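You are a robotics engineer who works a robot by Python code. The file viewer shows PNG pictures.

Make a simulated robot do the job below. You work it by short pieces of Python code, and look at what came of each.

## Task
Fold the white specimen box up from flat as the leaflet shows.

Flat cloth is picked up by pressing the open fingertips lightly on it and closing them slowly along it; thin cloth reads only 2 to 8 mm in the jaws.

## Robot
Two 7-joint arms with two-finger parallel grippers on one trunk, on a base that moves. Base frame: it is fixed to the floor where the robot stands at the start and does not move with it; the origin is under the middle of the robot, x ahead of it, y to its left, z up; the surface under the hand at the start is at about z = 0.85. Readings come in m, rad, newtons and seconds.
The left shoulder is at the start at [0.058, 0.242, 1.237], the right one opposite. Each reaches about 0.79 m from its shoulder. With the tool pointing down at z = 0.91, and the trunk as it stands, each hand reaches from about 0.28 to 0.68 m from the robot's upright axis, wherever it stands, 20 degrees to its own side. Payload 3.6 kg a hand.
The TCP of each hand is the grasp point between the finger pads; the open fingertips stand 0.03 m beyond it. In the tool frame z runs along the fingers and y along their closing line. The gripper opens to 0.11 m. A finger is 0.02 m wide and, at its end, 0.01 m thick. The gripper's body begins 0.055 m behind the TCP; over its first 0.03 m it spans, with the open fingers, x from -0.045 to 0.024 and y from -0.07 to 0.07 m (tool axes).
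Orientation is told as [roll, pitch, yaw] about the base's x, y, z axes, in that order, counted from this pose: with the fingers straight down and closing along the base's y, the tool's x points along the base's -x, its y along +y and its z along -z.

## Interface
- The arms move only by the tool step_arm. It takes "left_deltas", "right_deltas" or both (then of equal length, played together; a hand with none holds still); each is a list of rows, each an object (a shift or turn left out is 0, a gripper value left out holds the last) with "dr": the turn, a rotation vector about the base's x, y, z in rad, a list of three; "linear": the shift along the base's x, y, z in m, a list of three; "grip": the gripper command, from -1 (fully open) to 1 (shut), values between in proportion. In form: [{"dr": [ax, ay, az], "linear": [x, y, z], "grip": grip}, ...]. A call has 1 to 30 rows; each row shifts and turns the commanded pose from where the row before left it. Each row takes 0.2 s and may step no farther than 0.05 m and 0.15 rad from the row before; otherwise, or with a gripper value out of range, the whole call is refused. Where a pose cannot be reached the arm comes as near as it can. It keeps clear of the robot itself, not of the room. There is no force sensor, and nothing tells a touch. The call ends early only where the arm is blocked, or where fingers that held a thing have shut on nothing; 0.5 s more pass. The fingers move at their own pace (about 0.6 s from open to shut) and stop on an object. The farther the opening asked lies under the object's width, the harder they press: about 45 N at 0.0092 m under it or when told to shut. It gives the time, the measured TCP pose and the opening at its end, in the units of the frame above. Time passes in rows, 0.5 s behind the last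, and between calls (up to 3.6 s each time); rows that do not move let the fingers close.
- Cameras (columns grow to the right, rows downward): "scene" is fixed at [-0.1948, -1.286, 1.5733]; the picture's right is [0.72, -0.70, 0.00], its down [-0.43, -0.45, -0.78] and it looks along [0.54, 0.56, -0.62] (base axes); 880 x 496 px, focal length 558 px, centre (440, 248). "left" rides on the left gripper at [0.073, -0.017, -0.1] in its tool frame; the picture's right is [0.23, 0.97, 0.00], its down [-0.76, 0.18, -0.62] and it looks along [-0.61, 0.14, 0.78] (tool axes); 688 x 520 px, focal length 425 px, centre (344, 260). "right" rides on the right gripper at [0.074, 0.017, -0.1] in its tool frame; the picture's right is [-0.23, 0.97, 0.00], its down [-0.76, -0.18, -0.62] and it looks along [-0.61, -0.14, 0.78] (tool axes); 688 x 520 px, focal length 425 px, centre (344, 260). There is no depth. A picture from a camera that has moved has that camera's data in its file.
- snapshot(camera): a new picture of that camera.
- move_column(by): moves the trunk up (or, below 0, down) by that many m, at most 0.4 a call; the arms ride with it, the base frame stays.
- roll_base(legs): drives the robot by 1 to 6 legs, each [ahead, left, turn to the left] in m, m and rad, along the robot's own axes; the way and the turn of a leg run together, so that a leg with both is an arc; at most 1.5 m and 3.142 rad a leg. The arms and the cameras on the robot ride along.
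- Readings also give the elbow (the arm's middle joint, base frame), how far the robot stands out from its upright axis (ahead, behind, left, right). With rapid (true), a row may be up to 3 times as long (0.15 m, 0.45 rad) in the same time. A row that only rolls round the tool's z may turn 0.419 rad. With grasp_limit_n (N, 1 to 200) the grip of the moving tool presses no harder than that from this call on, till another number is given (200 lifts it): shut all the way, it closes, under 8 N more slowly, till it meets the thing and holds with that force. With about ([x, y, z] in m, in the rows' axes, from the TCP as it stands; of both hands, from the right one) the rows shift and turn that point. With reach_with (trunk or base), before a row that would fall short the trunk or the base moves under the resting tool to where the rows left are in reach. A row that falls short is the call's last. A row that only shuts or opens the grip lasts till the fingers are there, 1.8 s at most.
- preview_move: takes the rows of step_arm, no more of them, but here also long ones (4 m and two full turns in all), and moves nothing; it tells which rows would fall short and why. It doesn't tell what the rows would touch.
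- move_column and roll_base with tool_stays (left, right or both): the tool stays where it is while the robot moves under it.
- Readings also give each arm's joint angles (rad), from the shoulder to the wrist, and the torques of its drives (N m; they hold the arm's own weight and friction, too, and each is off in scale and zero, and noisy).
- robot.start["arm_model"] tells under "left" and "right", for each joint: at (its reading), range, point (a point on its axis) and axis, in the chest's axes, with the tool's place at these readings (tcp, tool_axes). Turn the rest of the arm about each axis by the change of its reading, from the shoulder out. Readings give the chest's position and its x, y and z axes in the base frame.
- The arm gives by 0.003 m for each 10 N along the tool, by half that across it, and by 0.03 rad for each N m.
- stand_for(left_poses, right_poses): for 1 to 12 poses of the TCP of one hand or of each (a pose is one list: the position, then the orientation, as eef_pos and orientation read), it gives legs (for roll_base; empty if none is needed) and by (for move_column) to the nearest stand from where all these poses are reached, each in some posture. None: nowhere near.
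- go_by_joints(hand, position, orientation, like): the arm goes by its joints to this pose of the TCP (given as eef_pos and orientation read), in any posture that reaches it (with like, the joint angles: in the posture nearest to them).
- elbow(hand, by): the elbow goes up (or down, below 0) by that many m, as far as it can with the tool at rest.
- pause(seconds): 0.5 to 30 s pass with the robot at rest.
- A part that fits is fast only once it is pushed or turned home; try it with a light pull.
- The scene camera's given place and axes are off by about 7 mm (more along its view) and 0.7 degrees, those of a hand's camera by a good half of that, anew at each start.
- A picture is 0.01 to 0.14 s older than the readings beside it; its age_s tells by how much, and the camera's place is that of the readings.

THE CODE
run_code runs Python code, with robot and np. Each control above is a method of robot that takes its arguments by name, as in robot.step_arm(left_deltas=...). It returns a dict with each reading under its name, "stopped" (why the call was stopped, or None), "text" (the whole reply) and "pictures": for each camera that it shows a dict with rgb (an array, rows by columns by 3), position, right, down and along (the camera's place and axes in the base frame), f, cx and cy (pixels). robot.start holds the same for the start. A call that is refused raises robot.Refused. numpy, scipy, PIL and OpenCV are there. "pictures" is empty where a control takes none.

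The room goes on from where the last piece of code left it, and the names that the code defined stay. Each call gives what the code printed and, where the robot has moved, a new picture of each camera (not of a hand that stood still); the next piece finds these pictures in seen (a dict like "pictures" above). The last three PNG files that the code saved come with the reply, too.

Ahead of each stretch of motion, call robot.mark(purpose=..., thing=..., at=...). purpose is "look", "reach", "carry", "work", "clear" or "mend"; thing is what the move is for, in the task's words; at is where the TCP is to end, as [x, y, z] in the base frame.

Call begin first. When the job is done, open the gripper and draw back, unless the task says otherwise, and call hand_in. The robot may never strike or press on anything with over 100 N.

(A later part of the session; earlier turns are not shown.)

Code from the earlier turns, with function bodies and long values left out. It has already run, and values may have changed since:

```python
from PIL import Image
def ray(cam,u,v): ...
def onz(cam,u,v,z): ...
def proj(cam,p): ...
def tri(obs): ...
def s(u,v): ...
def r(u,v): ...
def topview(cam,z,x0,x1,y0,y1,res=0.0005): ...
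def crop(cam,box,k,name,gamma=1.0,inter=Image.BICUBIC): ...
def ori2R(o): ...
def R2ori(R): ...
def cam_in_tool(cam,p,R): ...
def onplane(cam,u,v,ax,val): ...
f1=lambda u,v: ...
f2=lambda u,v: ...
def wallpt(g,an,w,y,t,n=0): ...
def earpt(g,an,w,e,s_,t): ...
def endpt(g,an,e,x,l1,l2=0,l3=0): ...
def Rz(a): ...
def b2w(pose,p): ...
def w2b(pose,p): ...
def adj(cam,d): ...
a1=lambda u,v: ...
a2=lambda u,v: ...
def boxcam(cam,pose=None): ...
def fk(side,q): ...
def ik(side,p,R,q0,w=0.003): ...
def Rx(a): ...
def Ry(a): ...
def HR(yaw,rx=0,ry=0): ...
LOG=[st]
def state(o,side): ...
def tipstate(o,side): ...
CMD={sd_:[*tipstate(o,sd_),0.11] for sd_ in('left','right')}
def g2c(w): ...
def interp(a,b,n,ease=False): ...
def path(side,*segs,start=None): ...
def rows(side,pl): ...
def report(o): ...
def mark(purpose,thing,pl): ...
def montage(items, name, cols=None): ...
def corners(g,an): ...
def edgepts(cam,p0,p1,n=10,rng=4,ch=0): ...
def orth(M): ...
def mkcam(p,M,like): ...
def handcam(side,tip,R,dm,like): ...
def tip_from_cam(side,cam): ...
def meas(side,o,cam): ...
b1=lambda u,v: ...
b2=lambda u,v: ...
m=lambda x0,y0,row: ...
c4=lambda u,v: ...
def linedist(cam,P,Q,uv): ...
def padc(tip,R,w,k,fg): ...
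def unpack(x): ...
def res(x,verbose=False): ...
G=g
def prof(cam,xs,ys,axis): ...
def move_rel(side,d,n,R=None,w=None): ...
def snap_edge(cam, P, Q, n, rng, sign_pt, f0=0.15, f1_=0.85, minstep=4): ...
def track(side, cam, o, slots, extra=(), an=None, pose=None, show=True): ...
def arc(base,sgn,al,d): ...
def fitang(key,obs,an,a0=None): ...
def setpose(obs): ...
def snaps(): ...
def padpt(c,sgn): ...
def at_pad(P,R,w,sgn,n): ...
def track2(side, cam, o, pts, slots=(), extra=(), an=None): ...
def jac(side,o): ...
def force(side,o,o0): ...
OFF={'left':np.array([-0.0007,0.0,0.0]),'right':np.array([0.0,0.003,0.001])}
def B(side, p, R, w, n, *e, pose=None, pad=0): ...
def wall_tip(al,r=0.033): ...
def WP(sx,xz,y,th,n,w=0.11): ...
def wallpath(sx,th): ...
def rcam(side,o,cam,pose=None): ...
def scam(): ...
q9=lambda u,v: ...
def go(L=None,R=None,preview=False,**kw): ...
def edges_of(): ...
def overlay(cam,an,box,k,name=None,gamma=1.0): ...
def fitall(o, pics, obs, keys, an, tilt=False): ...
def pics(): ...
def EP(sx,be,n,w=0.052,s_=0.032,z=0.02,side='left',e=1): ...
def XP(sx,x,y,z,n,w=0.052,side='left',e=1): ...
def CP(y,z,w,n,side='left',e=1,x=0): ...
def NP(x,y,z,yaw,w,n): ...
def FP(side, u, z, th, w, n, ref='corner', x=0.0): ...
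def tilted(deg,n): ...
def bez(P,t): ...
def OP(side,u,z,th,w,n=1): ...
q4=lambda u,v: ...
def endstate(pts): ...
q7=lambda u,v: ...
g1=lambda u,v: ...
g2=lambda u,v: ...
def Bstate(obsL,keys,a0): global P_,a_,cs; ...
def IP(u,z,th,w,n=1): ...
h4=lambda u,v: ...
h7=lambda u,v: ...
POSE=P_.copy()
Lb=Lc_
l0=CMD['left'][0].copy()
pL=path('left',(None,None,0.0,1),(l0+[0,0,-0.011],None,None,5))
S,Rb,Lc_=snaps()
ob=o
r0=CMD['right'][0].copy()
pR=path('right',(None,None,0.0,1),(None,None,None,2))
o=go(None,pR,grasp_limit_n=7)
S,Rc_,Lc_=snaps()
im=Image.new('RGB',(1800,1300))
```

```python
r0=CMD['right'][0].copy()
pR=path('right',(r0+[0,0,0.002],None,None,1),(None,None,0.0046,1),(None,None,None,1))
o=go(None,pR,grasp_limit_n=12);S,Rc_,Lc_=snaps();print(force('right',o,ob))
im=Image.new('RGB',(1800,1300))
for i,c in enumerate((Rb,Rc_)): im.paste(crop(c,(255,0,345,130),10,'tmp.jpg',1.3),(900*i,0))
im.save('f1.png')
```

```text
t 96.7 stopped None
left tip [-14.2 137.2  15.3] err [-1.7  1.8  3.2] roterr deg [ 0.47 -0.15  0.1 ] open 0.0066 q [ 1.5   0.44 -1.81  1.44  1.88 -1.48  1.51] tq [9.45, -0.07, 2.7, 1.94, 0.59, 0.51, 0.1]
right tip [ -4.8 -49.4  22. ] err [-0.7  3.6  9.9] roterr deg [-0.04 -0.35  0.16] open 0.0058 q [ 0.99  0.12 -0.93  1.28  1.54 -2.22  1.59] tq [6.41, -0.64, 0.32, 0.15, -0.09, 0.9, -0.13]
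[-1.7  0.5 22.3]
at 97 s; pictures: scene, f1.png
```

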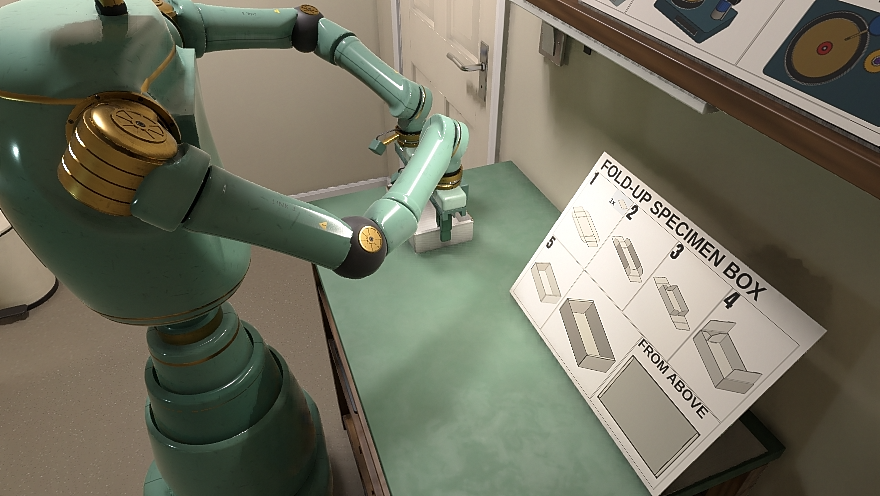

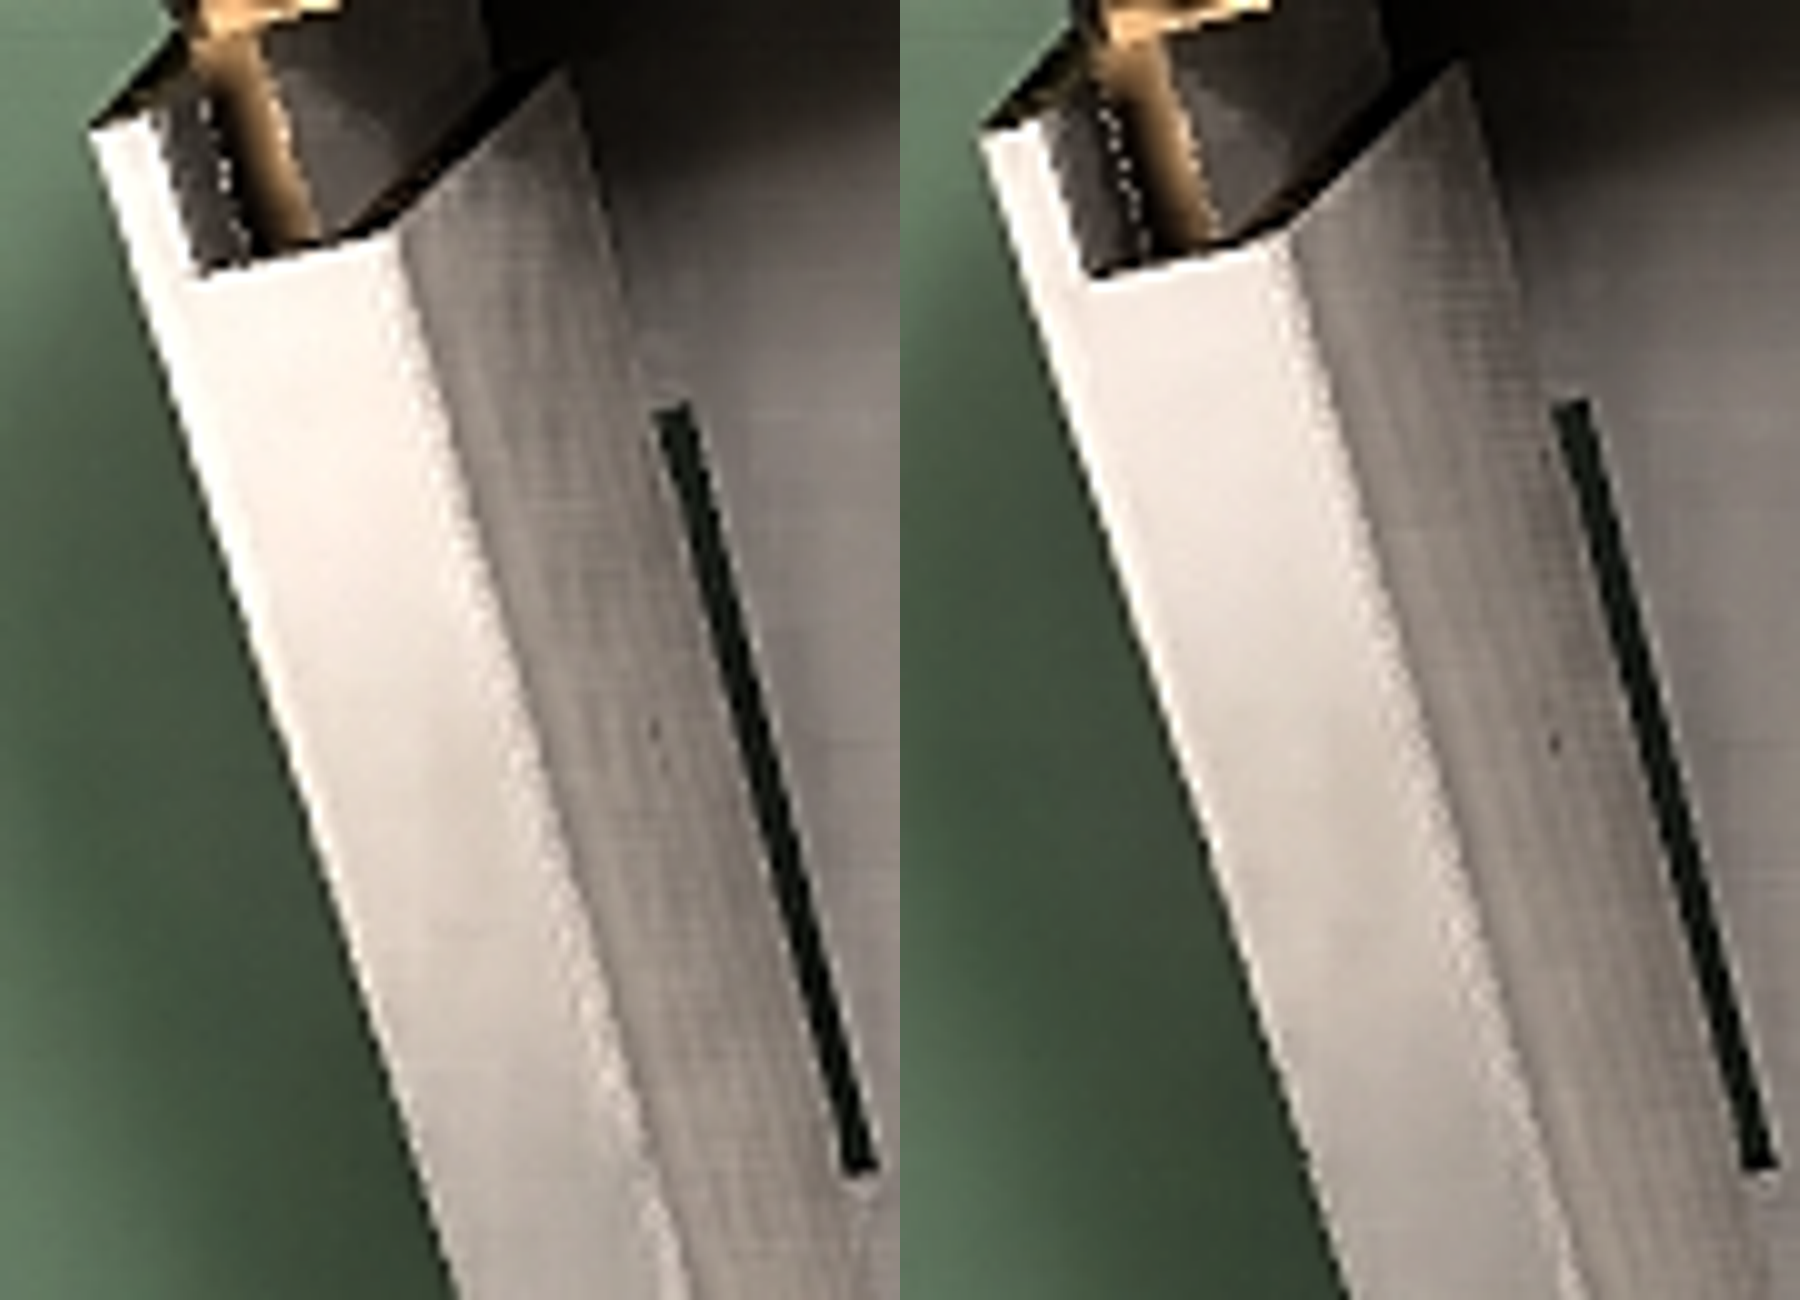

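```python
import inspect
S,Rc_,Lc_=snaps()
print(CMD['left'][0],CMD['left'][2],CMD['right'][0],CMD['right'][2])
print(POSE)
from PIL import Image
Image.fromarray(np.array(S['rgb'],dtype=np.uint8)).save('s.png')
Image.fromarray(np.array(Rc_['rgb'],dtype=np.uint8)).save('r.png')
Image.fromarray(np.array(Lc_['rgb'],dtype=np.uint8)).save('l.png')
```

```text
[-0.0125  0.1354  0.0121] 0.0 [-0.0041 -0.053   0.0121] 0.0046
[-0.0091  0.0421  0.0011  0.0378]
at 97 s; pictures: s.png, r.png, l.png
```

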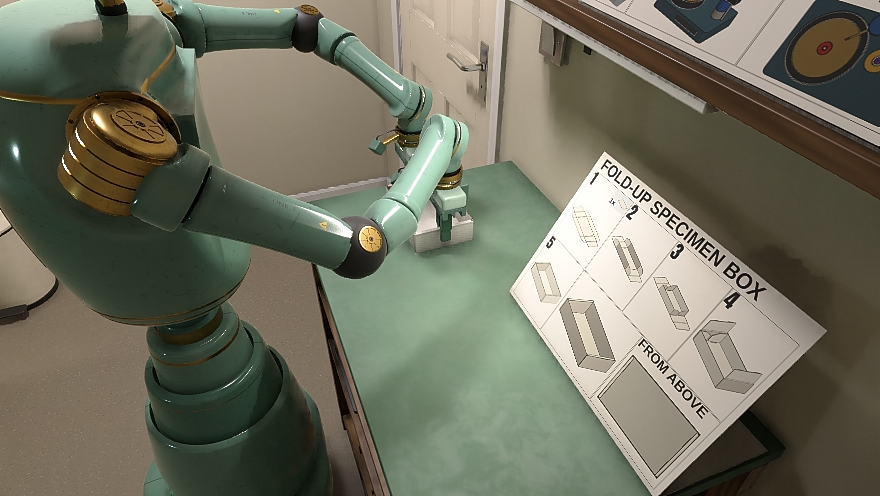

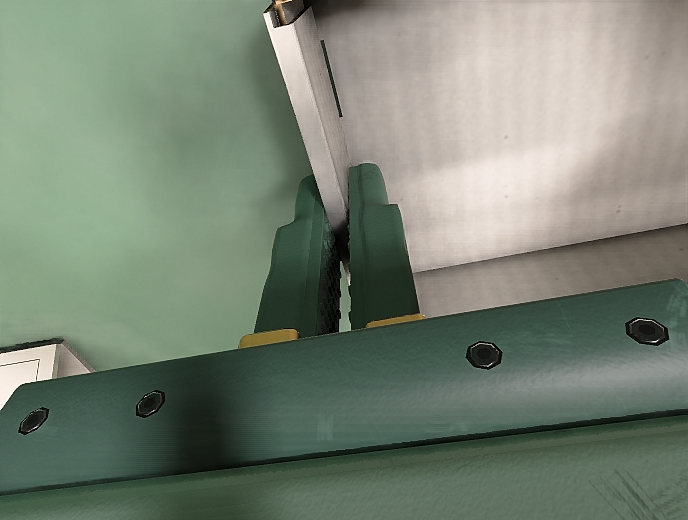

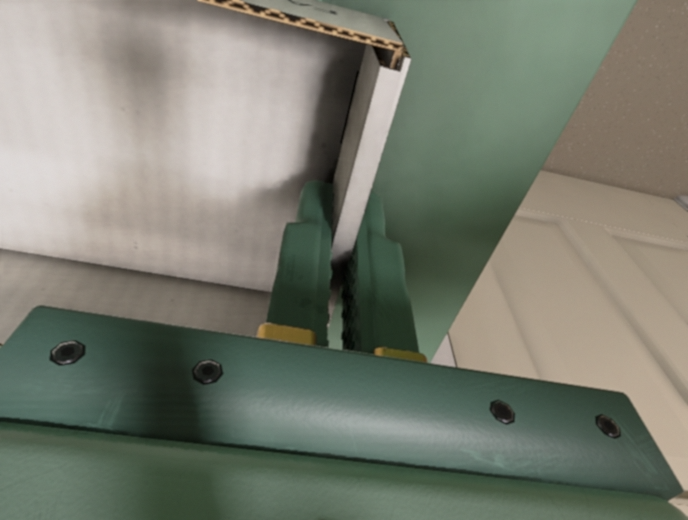

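```python
crop(Rc_,(250,0,380,190),6,'r.png',0.8)
crop(Lc_,(300,10,430,200),6,'l.png',0.8)
print(LOG[-1] if len(str(LOG[-1]))<3000 else str(LOG[-1])[:3000])
```

```text
{'stopped': None, 'text': "t: 96.7\nleft_eef_pos: [0.5013, -0.466, 0.8949]\nleft_orientation: [0.008, -0.003, -0.394]\nleft_opening: 0.0066\nleft_joint angles: [1.501, 0.44, -1.806, 1.436, 1.876, -1.485, 1.513]\nleft_joint torques: [9.45, -0.07, 2.7, 1.94, 0.59, 0.51, 0.1]\nleft_elbow: [0.4496, -0.2023, 1.179]\nright_eef_pos: [0.4306, -0.6387, 0.9016]\nright_orientation: [-0.001, -0.006, -0.398]\nright_opening: 0.0058\nright_joint angles: [0.991, 0.119, -0.93, 1.279, 1.536, -2.222, 1.592]\nright_joint torques: [6.41, -0.64, 0.32, 0.15, -0.09, 0.9, -0.13]\nright_elbow: [0.1559, -0.7352, 1.0535]\nright joints allow a turn about the tool's z of: [1.396, -4.538]\ntrunk travel left (down, up): [-0.352, 0.411]\nrobot x, y, heading: [-0.0145, -0.3684, -0.438]\nstands out: [0.568, 0.307, 0.421, 0.331]\nchest position: [0.0179, -0.3858, 1.2386]\nchest axes: [[0.9011, -0.4214, -0.1026], [0.4236, 0.9058, 0.0], [0.0929, -0.0435, 0.9947]]", 't': 96.7, 'left_eef_pos': [0.5013, -0.466, 0.8949], 'left_orientation': [0.008, -0.003, -0.394], 'left_opening': 0.0066, 'left_joint angles': [1.501, 0.44, -1.806, 1.436, 1.876, -1.485, 1.513], 'left_joint torques': [9.45, -0.07, 2.7, 1.94, 0.59, 0.51, 0.1], 'left_elbow': [0.4496, -0.2023, 1.179], 'right_eef_pos': [0.4306, -0.6387, 0.9016], 'right_orientation': [-0.001, -0.006, -0.398], 'right_opening': 0.0058, 'right_joint angles': [0.991, 0.119, -0.93, 1.279, 1.536, -2.222, 1.592], 'right_joint torques': [6.41, -0.64, 0.32, 0.15, -0.09, 0.9, -0.13], 'right_elbow': [0.1559, -0.7352, 1.0535], "right joints allow a turn about the tool's z of": [1.396, -4.538], 'trunk travel left (down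, up)': [-0.352, 0.411], 'robot x, y, heading': [-0.0145, -0.3684, -0.438], 'stands out': [0.568, 0.307, 0.421, 0.331], 'chest position': [0.0179, -0.3858, 1.2386], 'chest axes': [[0.9011, -0.4214, -0.1026], [0.4236, 0.9058, 0.0], [0.0929, -0.0435, 0.9947]], 'pictures': {}}
at 97 s; pictures: r.png, l.png
```

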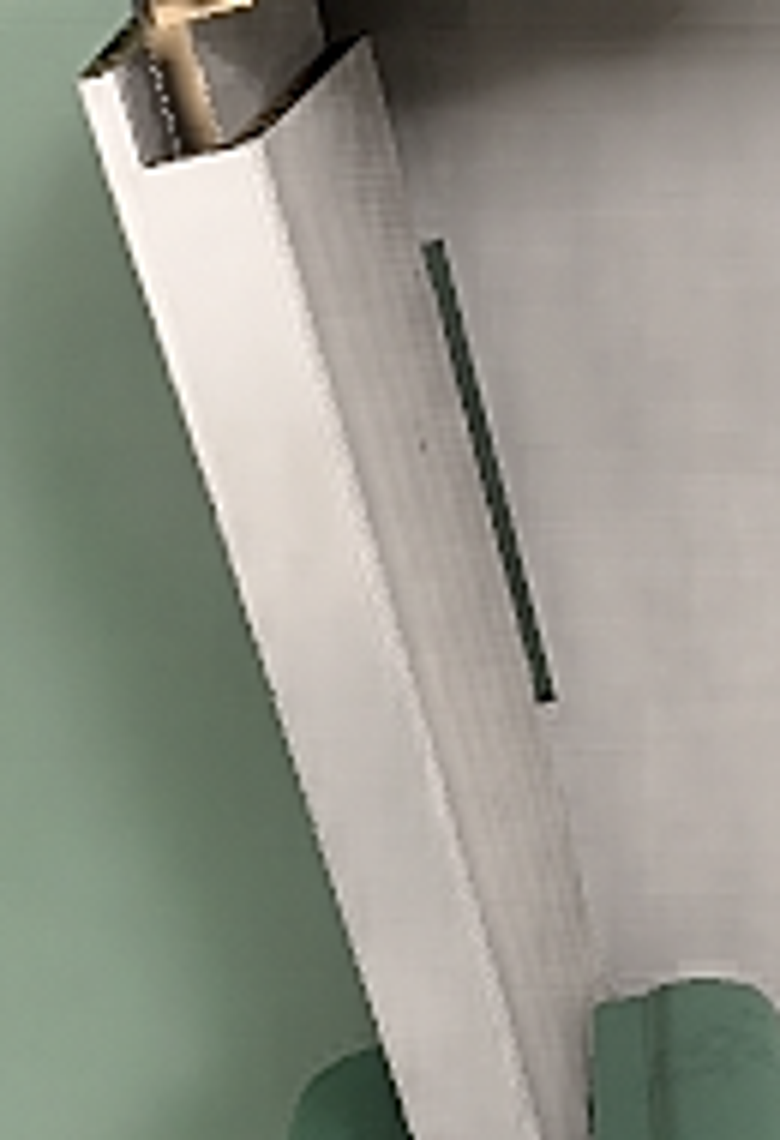

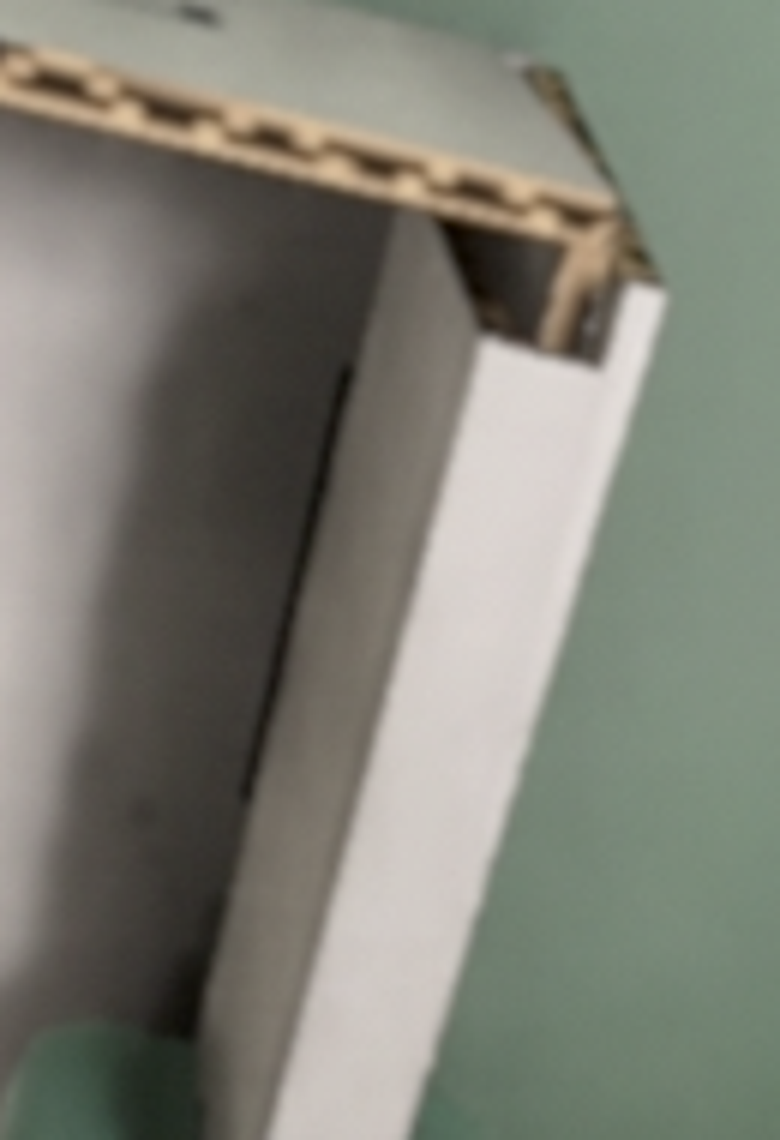

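```python
print([ (l['t']) for l in LOG if 'click' in l['text'].lower()])
p0=CMD['right'][0].copy()
pl=path('right',(p0+[0,0,0.010],None,None,2),(None,None,0.010,1))
mark('work','right inner wall of the specimen box',pl)
o=go(R=pl,grasp_limit_n=200)
pl=path('right',(None,None,0.0048,1))
o=go(R=pl)
oc=o
S,Rc_,Lc_=snaps(); Rc0=Rc_
crop(Rc_,(250,0,380,190),6,'r.png',0.8)
print(force('right',o,ob))
```

```text
[]
t 98.4 stopped None
left tip [-14.2 137.   15.2] err [-1.7  1.5  3.1] roterr deg [0.28 0.07 0.22] open 0.0066 q [ 1.5   0.44 -1.81  1.44  1.88 -1.48  1.52] tq [9.72, 0.06, 3.0, 0.69, -0.12, 0.47, 0.11]
right tip [ -5.6 -49.5  20.6] err [-1.5  3.5 -1.5] roterr deg [0.28 0.18 0.1 ] open 0.0101 q [ 0.99  0.12 -0.93  1.28  1.54 -2.22  1.58] tq [18.19, -0.73, 4.44, 2.4, -0.65, -0.68, -0.07]
t 98.9 stopped None
left tip [-14.2 136.5  15.2] err [-1.7  1.1  3.1] roterr deg [0.28 0.07 0.22] open 0.0066 q [ 1.5   0.44 -1.81  1.44  1.88 -1.48  1.52] tq [9.85, 0.37, 2.87, 0.52, 0.08, 0.35, 0.01]
right tip [ -4.9 -51.2  21.3] err [-0.8  1.8 -0.8] roterr deg [0.05 0.29 0.16] open 0.0062 q [ 0.99  0.12 -0.93  1.27  1.54 -2.22  1.59] tq [17.46, -2.17, 3.73, 2.8, -0.13, -0.36, 0.04]
[ 2.9  6.5 -1.4]
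at 99 s; pictures: scene, r.png
```

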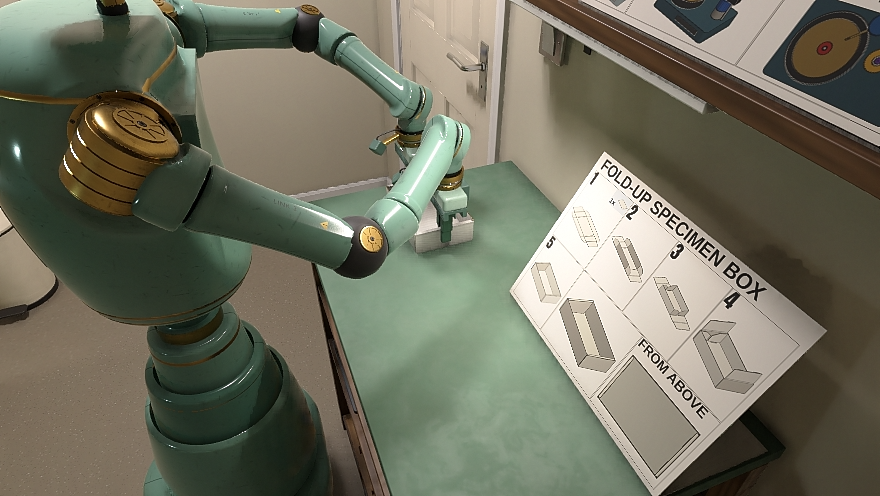

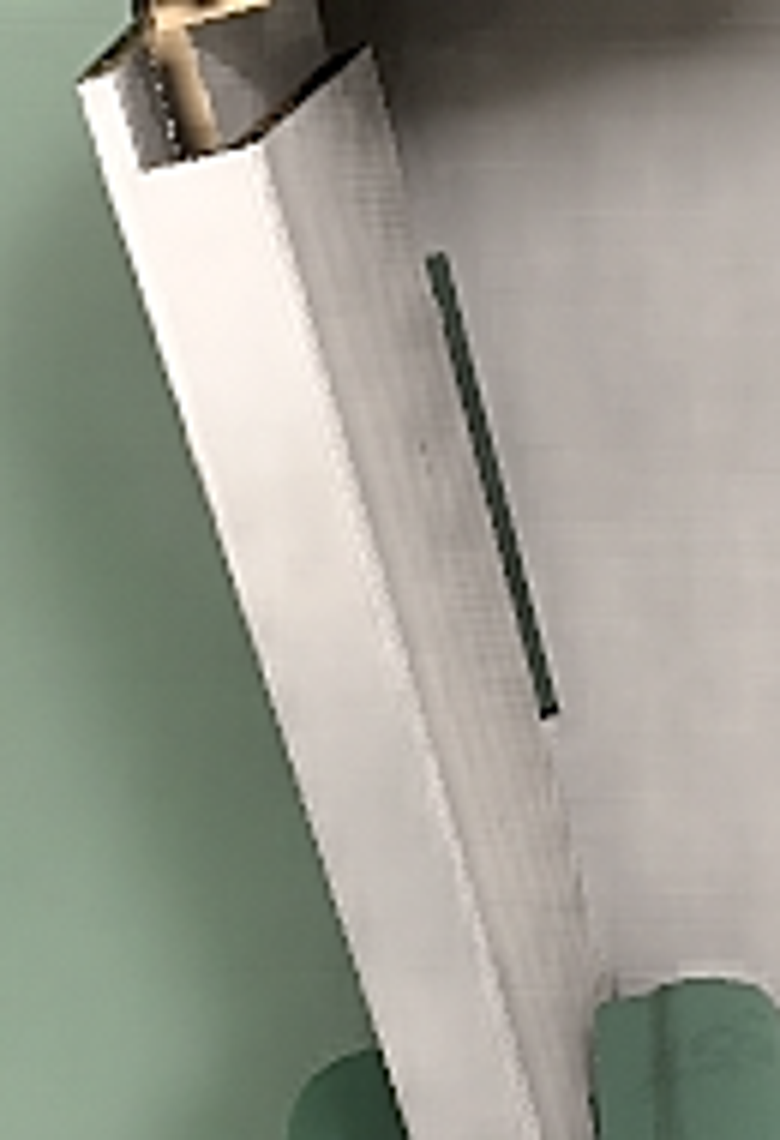

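```python
pl=move_rel('right',[0,0,-0.013],4)
mark('work','right inner wall of the specimen box',pl)
o=go(R=pl)
S,Rc_,Lc_=snaps()
a=crop(Rc0,(255,0,345,130),7,'a.png',0.8);b=crop(Rc_,(255,0,345,130),7,'b.png',0.8)
im=Image.new('RGB',(a.width*2,a.height));im.paste(a,(0,0));im.paste(b,(a.width,0));
import os;os.remove('a.png');os.remove('b.png');im.save('r.png')
print(force('right',o,oc))
```

```text
t 100.2 stopped None
left tip [-14.2 136.6  15.1] err [-1.7  1.2  3. ] roterr deg [ 0.29 -0.04  0.22] open 0.0066 q [ 1.5   0.44 -1.81  1.44  1.87 -1.48  1.52] tq [10.08, 0.72, 2.42, 1.12, 0.17, 0.26, 0.09]
right tip [ -4.1 -50.9  13.7] err [-0.   2.1  4.6] roterr deg [ 0.01 -0.23  0.21] open 0.0069 q [ 0.98  0.12 -0.93  1.26  1.51 -2.19  1.56] tq [9.55, -0.35, 1.34, 1.25, 0.08, 0.26, 0.17]
[-0.5 -2.5 14.5]
at 100 s; pictures: scene, right, r.png
```

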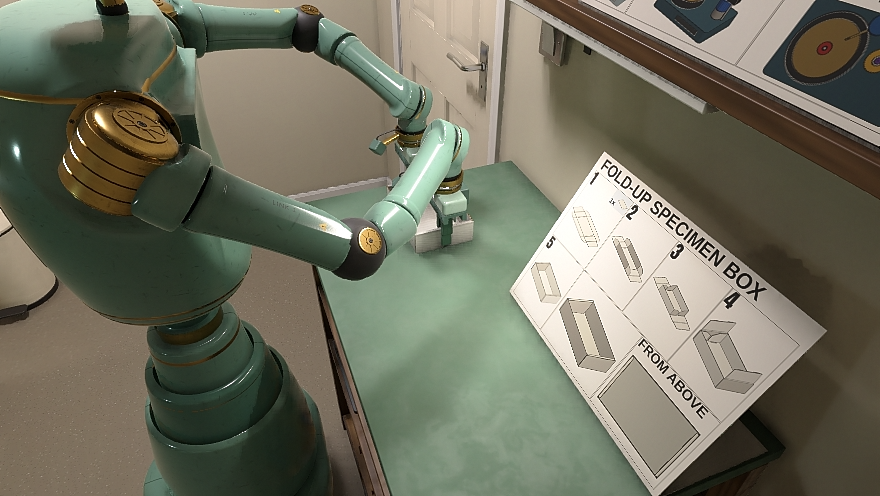

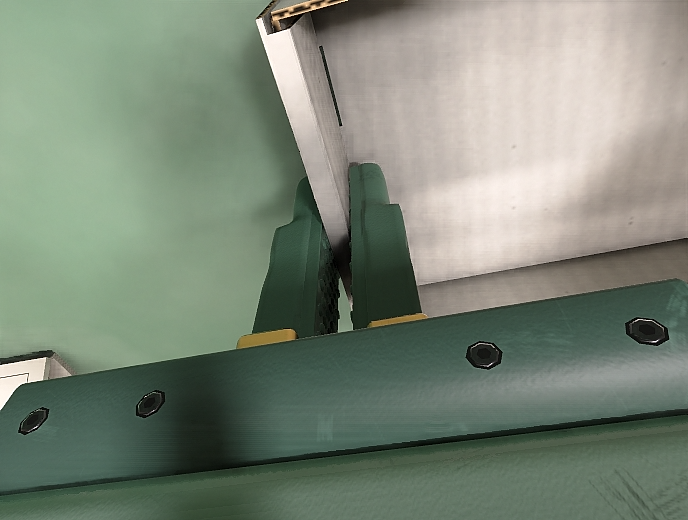

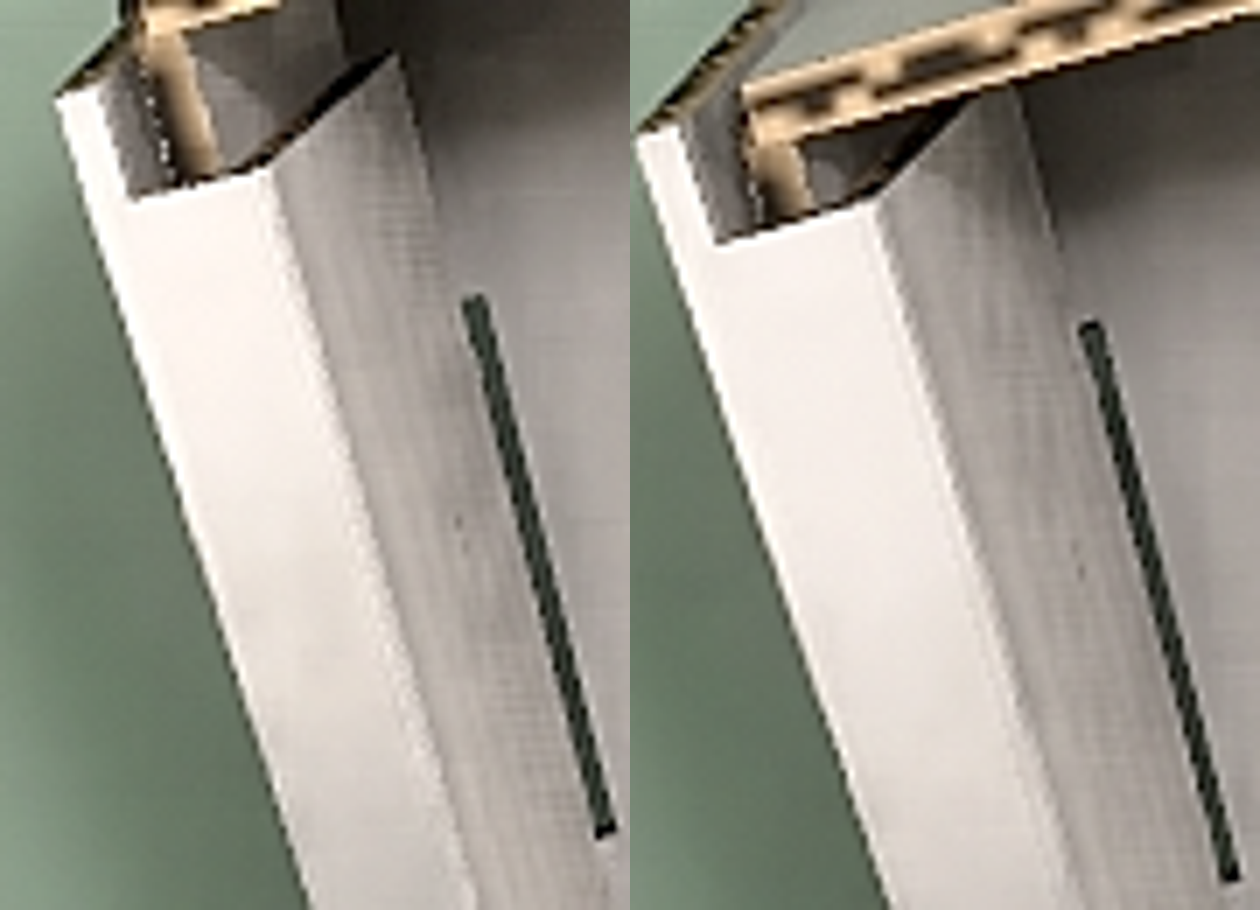

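```python
Rh,Lh=Rc_,Lc_
pR=path('right',(CMD['right'][0]+[0,0,0.004],None,None,1),(CMD['right'][0]+[0,0,0.010],None,0.034,2))
pL=path('left',(CMD['left'][0]+[0,0,0.004],None,None,1),(CMD['left'][0]+[0,0,0.010],None,0.034,2))
mark('clear','end walls of the specimen box',pR)
o=go(L=pL,R=pR,grasp_limit_n=200)
S,Rc_,Lc_=snaps()
crop(Rc_,(250,0,380,190),6,'r.png',0.8)
crop(Lc_,(300,10,430,200),6,'l.png',0.7)
```

```text
t 101.9 stopped None
left tip [-12.6 135.4  19. ] err [-0.1 -0.  -3.1] roterr deg [0.05 0.06 0.22] open 0.0341 q [ 1.51  0.45 -1.8   1.46  1.88 -1.49  1.52] tq [15.02, 1.12, 6.08, 0.88, -0.04, 0.07, 0.06]
right tip [ -3.3 -51.8  17.1] err [ 0.8  1.2 -2. ] roterr deg [ 0.01 -0.17  0.21] open 0.0337 q [ 0.98  0.12 -0.93  1.28  1.53 -2.21  1.58] tq [18.58, -2.68, 4.0, 3.32, 0.07, -0.09, -0.01]
at 102 s; pictures: scene, right, left, r.png, l.png
```

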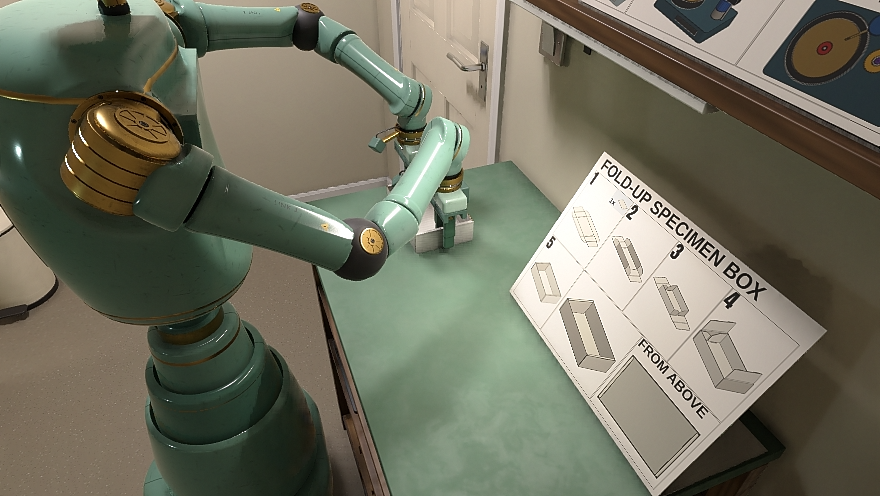

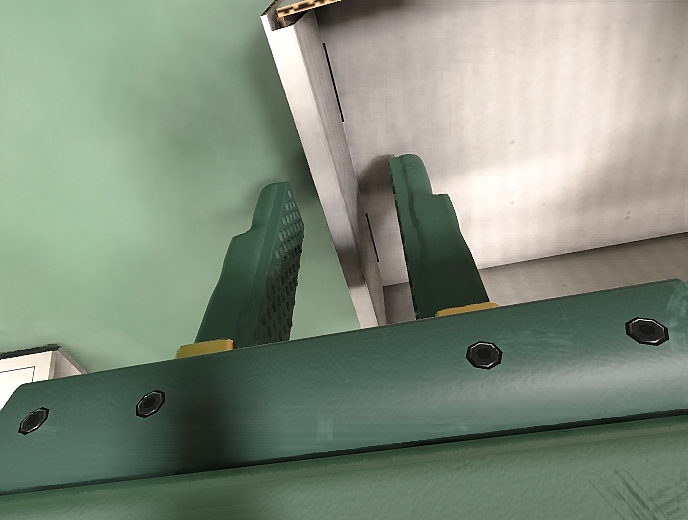

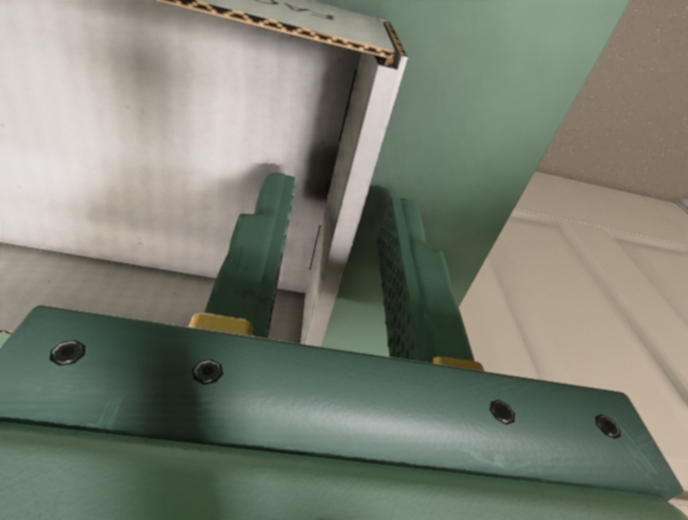

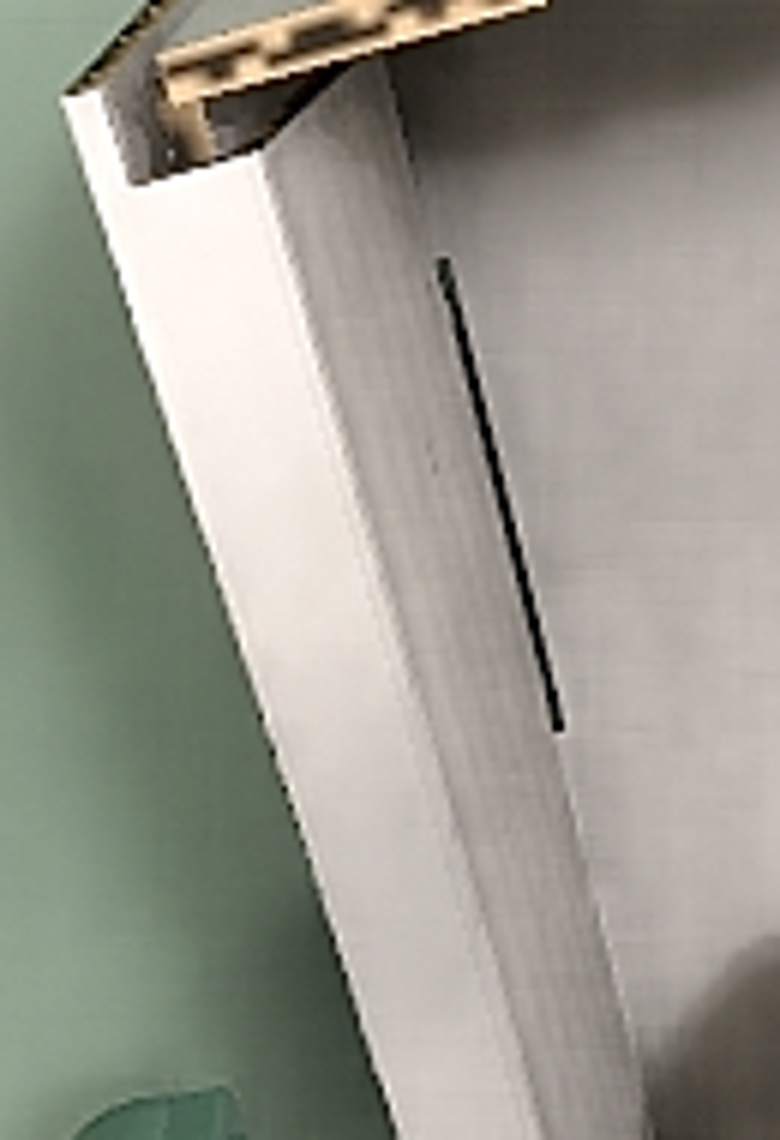

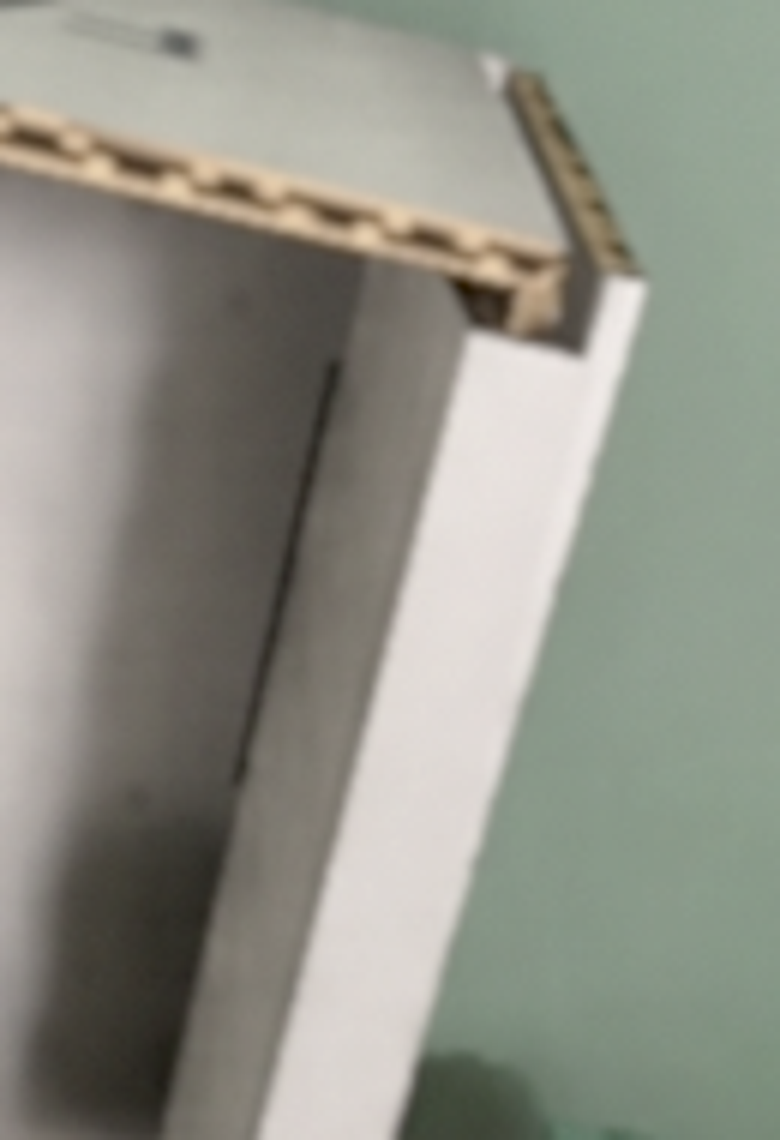

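```python
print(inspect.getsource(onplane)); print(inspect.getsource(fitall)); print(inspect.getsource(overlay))
a=crop(Rc_,(340,190,400,330),7,'a.png',0.8);b=crop(Lc_,(285,205,345,345),7,'b.png',0.8)
im=Image.new('RGB',(a.width*2,a.height));im.paste(a,(0,0));im.paste(b,(a.width,0));os.remove('a.png');os.remove('b.png');im.save('far.png')
crop(S,(395,180,495,270),9,'s.png',1.0)
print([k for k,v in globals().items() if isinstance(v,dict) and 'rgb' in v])
print(G)
```

```text
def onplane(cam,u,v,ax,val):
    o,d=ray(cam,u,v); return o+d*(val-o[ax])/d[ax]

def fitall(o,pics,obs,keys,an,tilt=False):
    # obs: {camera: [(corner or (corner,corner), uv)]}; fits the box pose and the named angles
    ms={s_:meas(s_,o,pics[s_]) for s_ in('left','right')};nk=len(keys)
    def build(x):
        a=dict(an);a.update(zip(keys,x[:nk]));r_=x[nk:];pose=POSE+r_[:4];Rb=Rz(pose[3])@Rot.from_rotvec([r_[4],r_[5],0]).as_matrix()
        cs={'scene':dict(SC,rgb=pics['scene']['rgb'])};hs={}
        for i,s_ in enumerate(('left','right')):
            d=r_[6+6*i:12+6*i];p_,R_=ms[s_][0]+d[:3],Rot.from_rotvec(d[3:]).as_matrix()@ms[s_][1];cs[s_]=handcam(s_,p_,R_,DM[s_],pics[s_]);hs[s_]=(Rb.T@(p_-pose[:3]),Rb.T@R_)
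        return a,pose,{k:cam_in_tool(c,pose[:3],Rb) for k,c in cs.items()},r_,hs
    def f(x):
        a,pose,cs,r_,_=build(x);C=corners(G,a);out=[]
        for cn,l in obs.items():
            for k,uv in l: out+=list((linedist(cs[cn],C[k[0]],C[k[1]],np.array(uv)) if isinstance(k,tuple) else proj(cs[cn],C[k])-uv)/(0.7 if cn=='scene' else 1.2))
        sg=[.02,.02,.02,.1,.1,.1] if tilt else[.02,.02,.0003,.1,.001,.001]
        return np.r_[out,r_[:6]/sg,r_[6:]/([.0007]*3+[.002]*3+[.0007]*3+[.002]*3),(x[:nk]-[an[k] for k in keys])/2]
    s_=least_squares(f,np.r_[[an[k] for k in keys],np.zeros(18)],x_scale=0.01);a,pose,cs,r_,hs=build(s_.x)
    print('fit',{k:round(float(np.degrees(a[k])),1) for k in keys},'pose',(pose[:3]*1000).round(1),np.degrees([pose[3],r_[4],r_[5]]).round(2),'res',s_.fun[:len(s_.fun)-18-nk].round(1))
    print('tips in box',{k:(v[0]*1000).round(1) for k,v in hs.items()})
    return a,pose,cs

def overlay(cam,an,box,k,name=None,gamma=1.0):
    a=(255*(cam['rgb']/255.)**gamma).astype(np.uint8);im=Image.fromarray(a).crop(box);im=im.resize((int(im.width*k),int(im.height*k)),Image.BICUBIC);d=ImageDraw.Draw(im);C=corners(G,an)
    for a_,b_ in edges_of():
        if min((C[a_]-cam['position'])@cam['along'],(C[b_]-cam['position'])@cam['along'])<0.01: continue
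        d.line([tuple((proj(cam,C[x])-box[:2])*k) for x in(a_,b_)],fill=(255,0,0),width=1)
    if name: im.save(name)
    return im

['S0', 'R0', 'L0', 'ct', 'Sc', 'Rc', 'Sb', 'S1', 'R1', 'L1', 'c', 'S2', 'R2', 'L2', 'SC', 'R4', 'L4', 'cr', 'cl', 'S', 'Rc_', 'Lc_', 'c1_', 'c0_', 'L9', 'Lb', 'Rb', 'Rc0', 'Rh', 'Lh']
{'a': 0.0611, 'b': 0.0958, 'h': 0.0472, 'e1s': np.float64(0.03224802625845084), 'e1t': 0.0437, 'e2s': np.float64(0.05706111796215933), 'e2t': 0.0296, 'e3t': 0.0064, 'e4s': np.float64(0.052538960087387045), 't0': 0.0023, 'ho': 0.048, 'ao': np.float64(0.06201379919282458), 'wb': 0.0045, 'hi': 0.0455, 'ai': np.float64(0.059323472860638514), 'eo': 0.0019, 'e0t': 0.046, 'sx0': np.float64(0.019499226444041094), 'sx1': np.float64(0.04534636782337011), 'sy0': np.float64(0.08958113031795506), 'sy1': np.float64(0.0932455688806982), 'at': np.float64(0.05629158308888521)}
at 102 s; pictures: far.png, s.png
```

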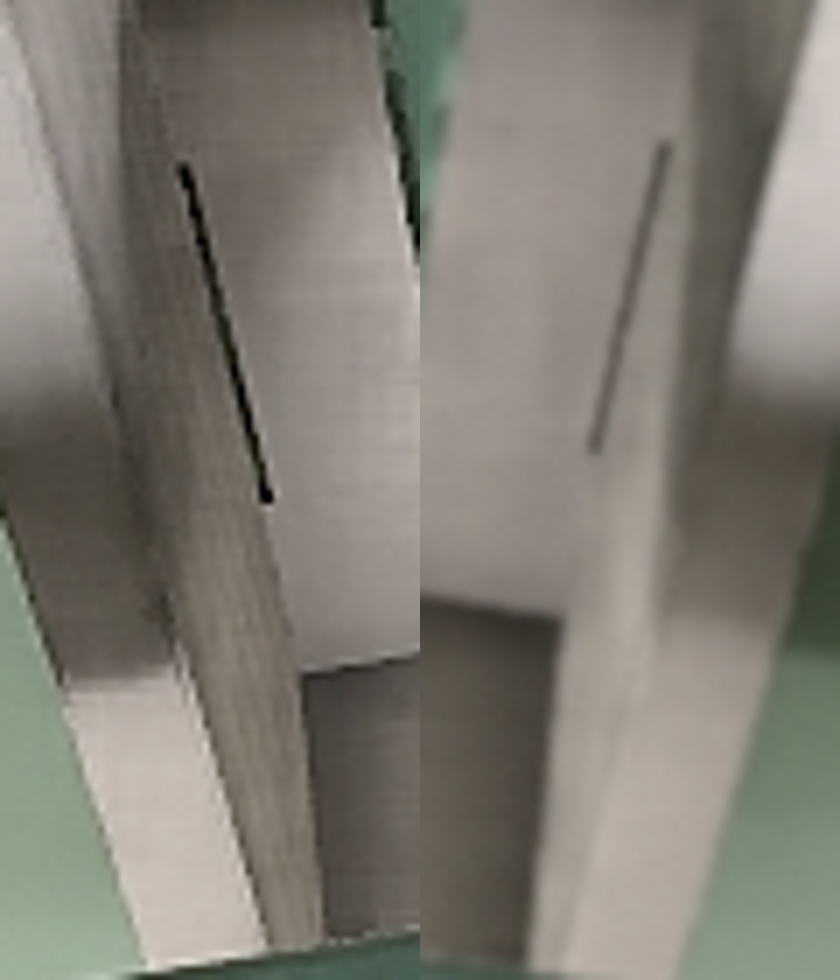

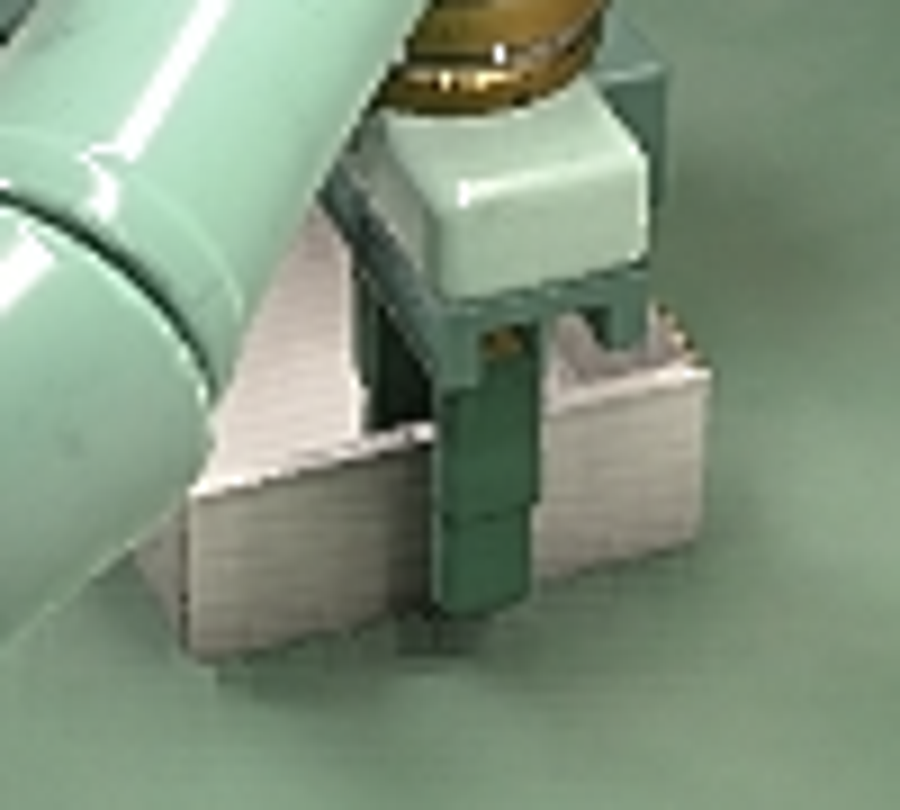

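```python
Rr,Lr,orr=Rc_,Lc_,o
pR=path('right',(np.r_[CMD['right'][0][:2],0.060],None,None,3,1))
pL=path('left',(np.r_[CMD['left'][0][:2],0.061],None,None,3,1))
mark('clear','end walls of the specimen box',pR)
o=go(L=pL,R=pR)
S,Rc_,Lc_=snaps()
crop(Rc_,(270,0,410,270),4,'r.png',0.9)
crop(Lc_,(280,0,420,270),4,'l.png',0.8)
```

```text
t 103.0 stopped None
left tip [-12.7 136.4  57.6] err [-0.2  1.  -3.4] roterr deg [-0.06  0.05  0.22] open 0.0341 q [ 1.59  0.48 -1.79  1.52  1.96 -1.56  1.56] tq [15.37, 0.26, 6.24, 0.26, 0.08, -0.08, 0.05]
right tip [ -5.4 -52.1  56.6] err [-1.3  1.  -3.4] roterr deg [ 0.01 -0.17  0.21] open 0.0337 q [ 1.05  0.14 -0.94  1.35  1.69 -2.34  1.72] tq [18.75, -3.42, 4.25, 2.89, 0.02, -0.08, -0.04]
at 103 s; pictures: scene, right, left, r.png, l.png
```

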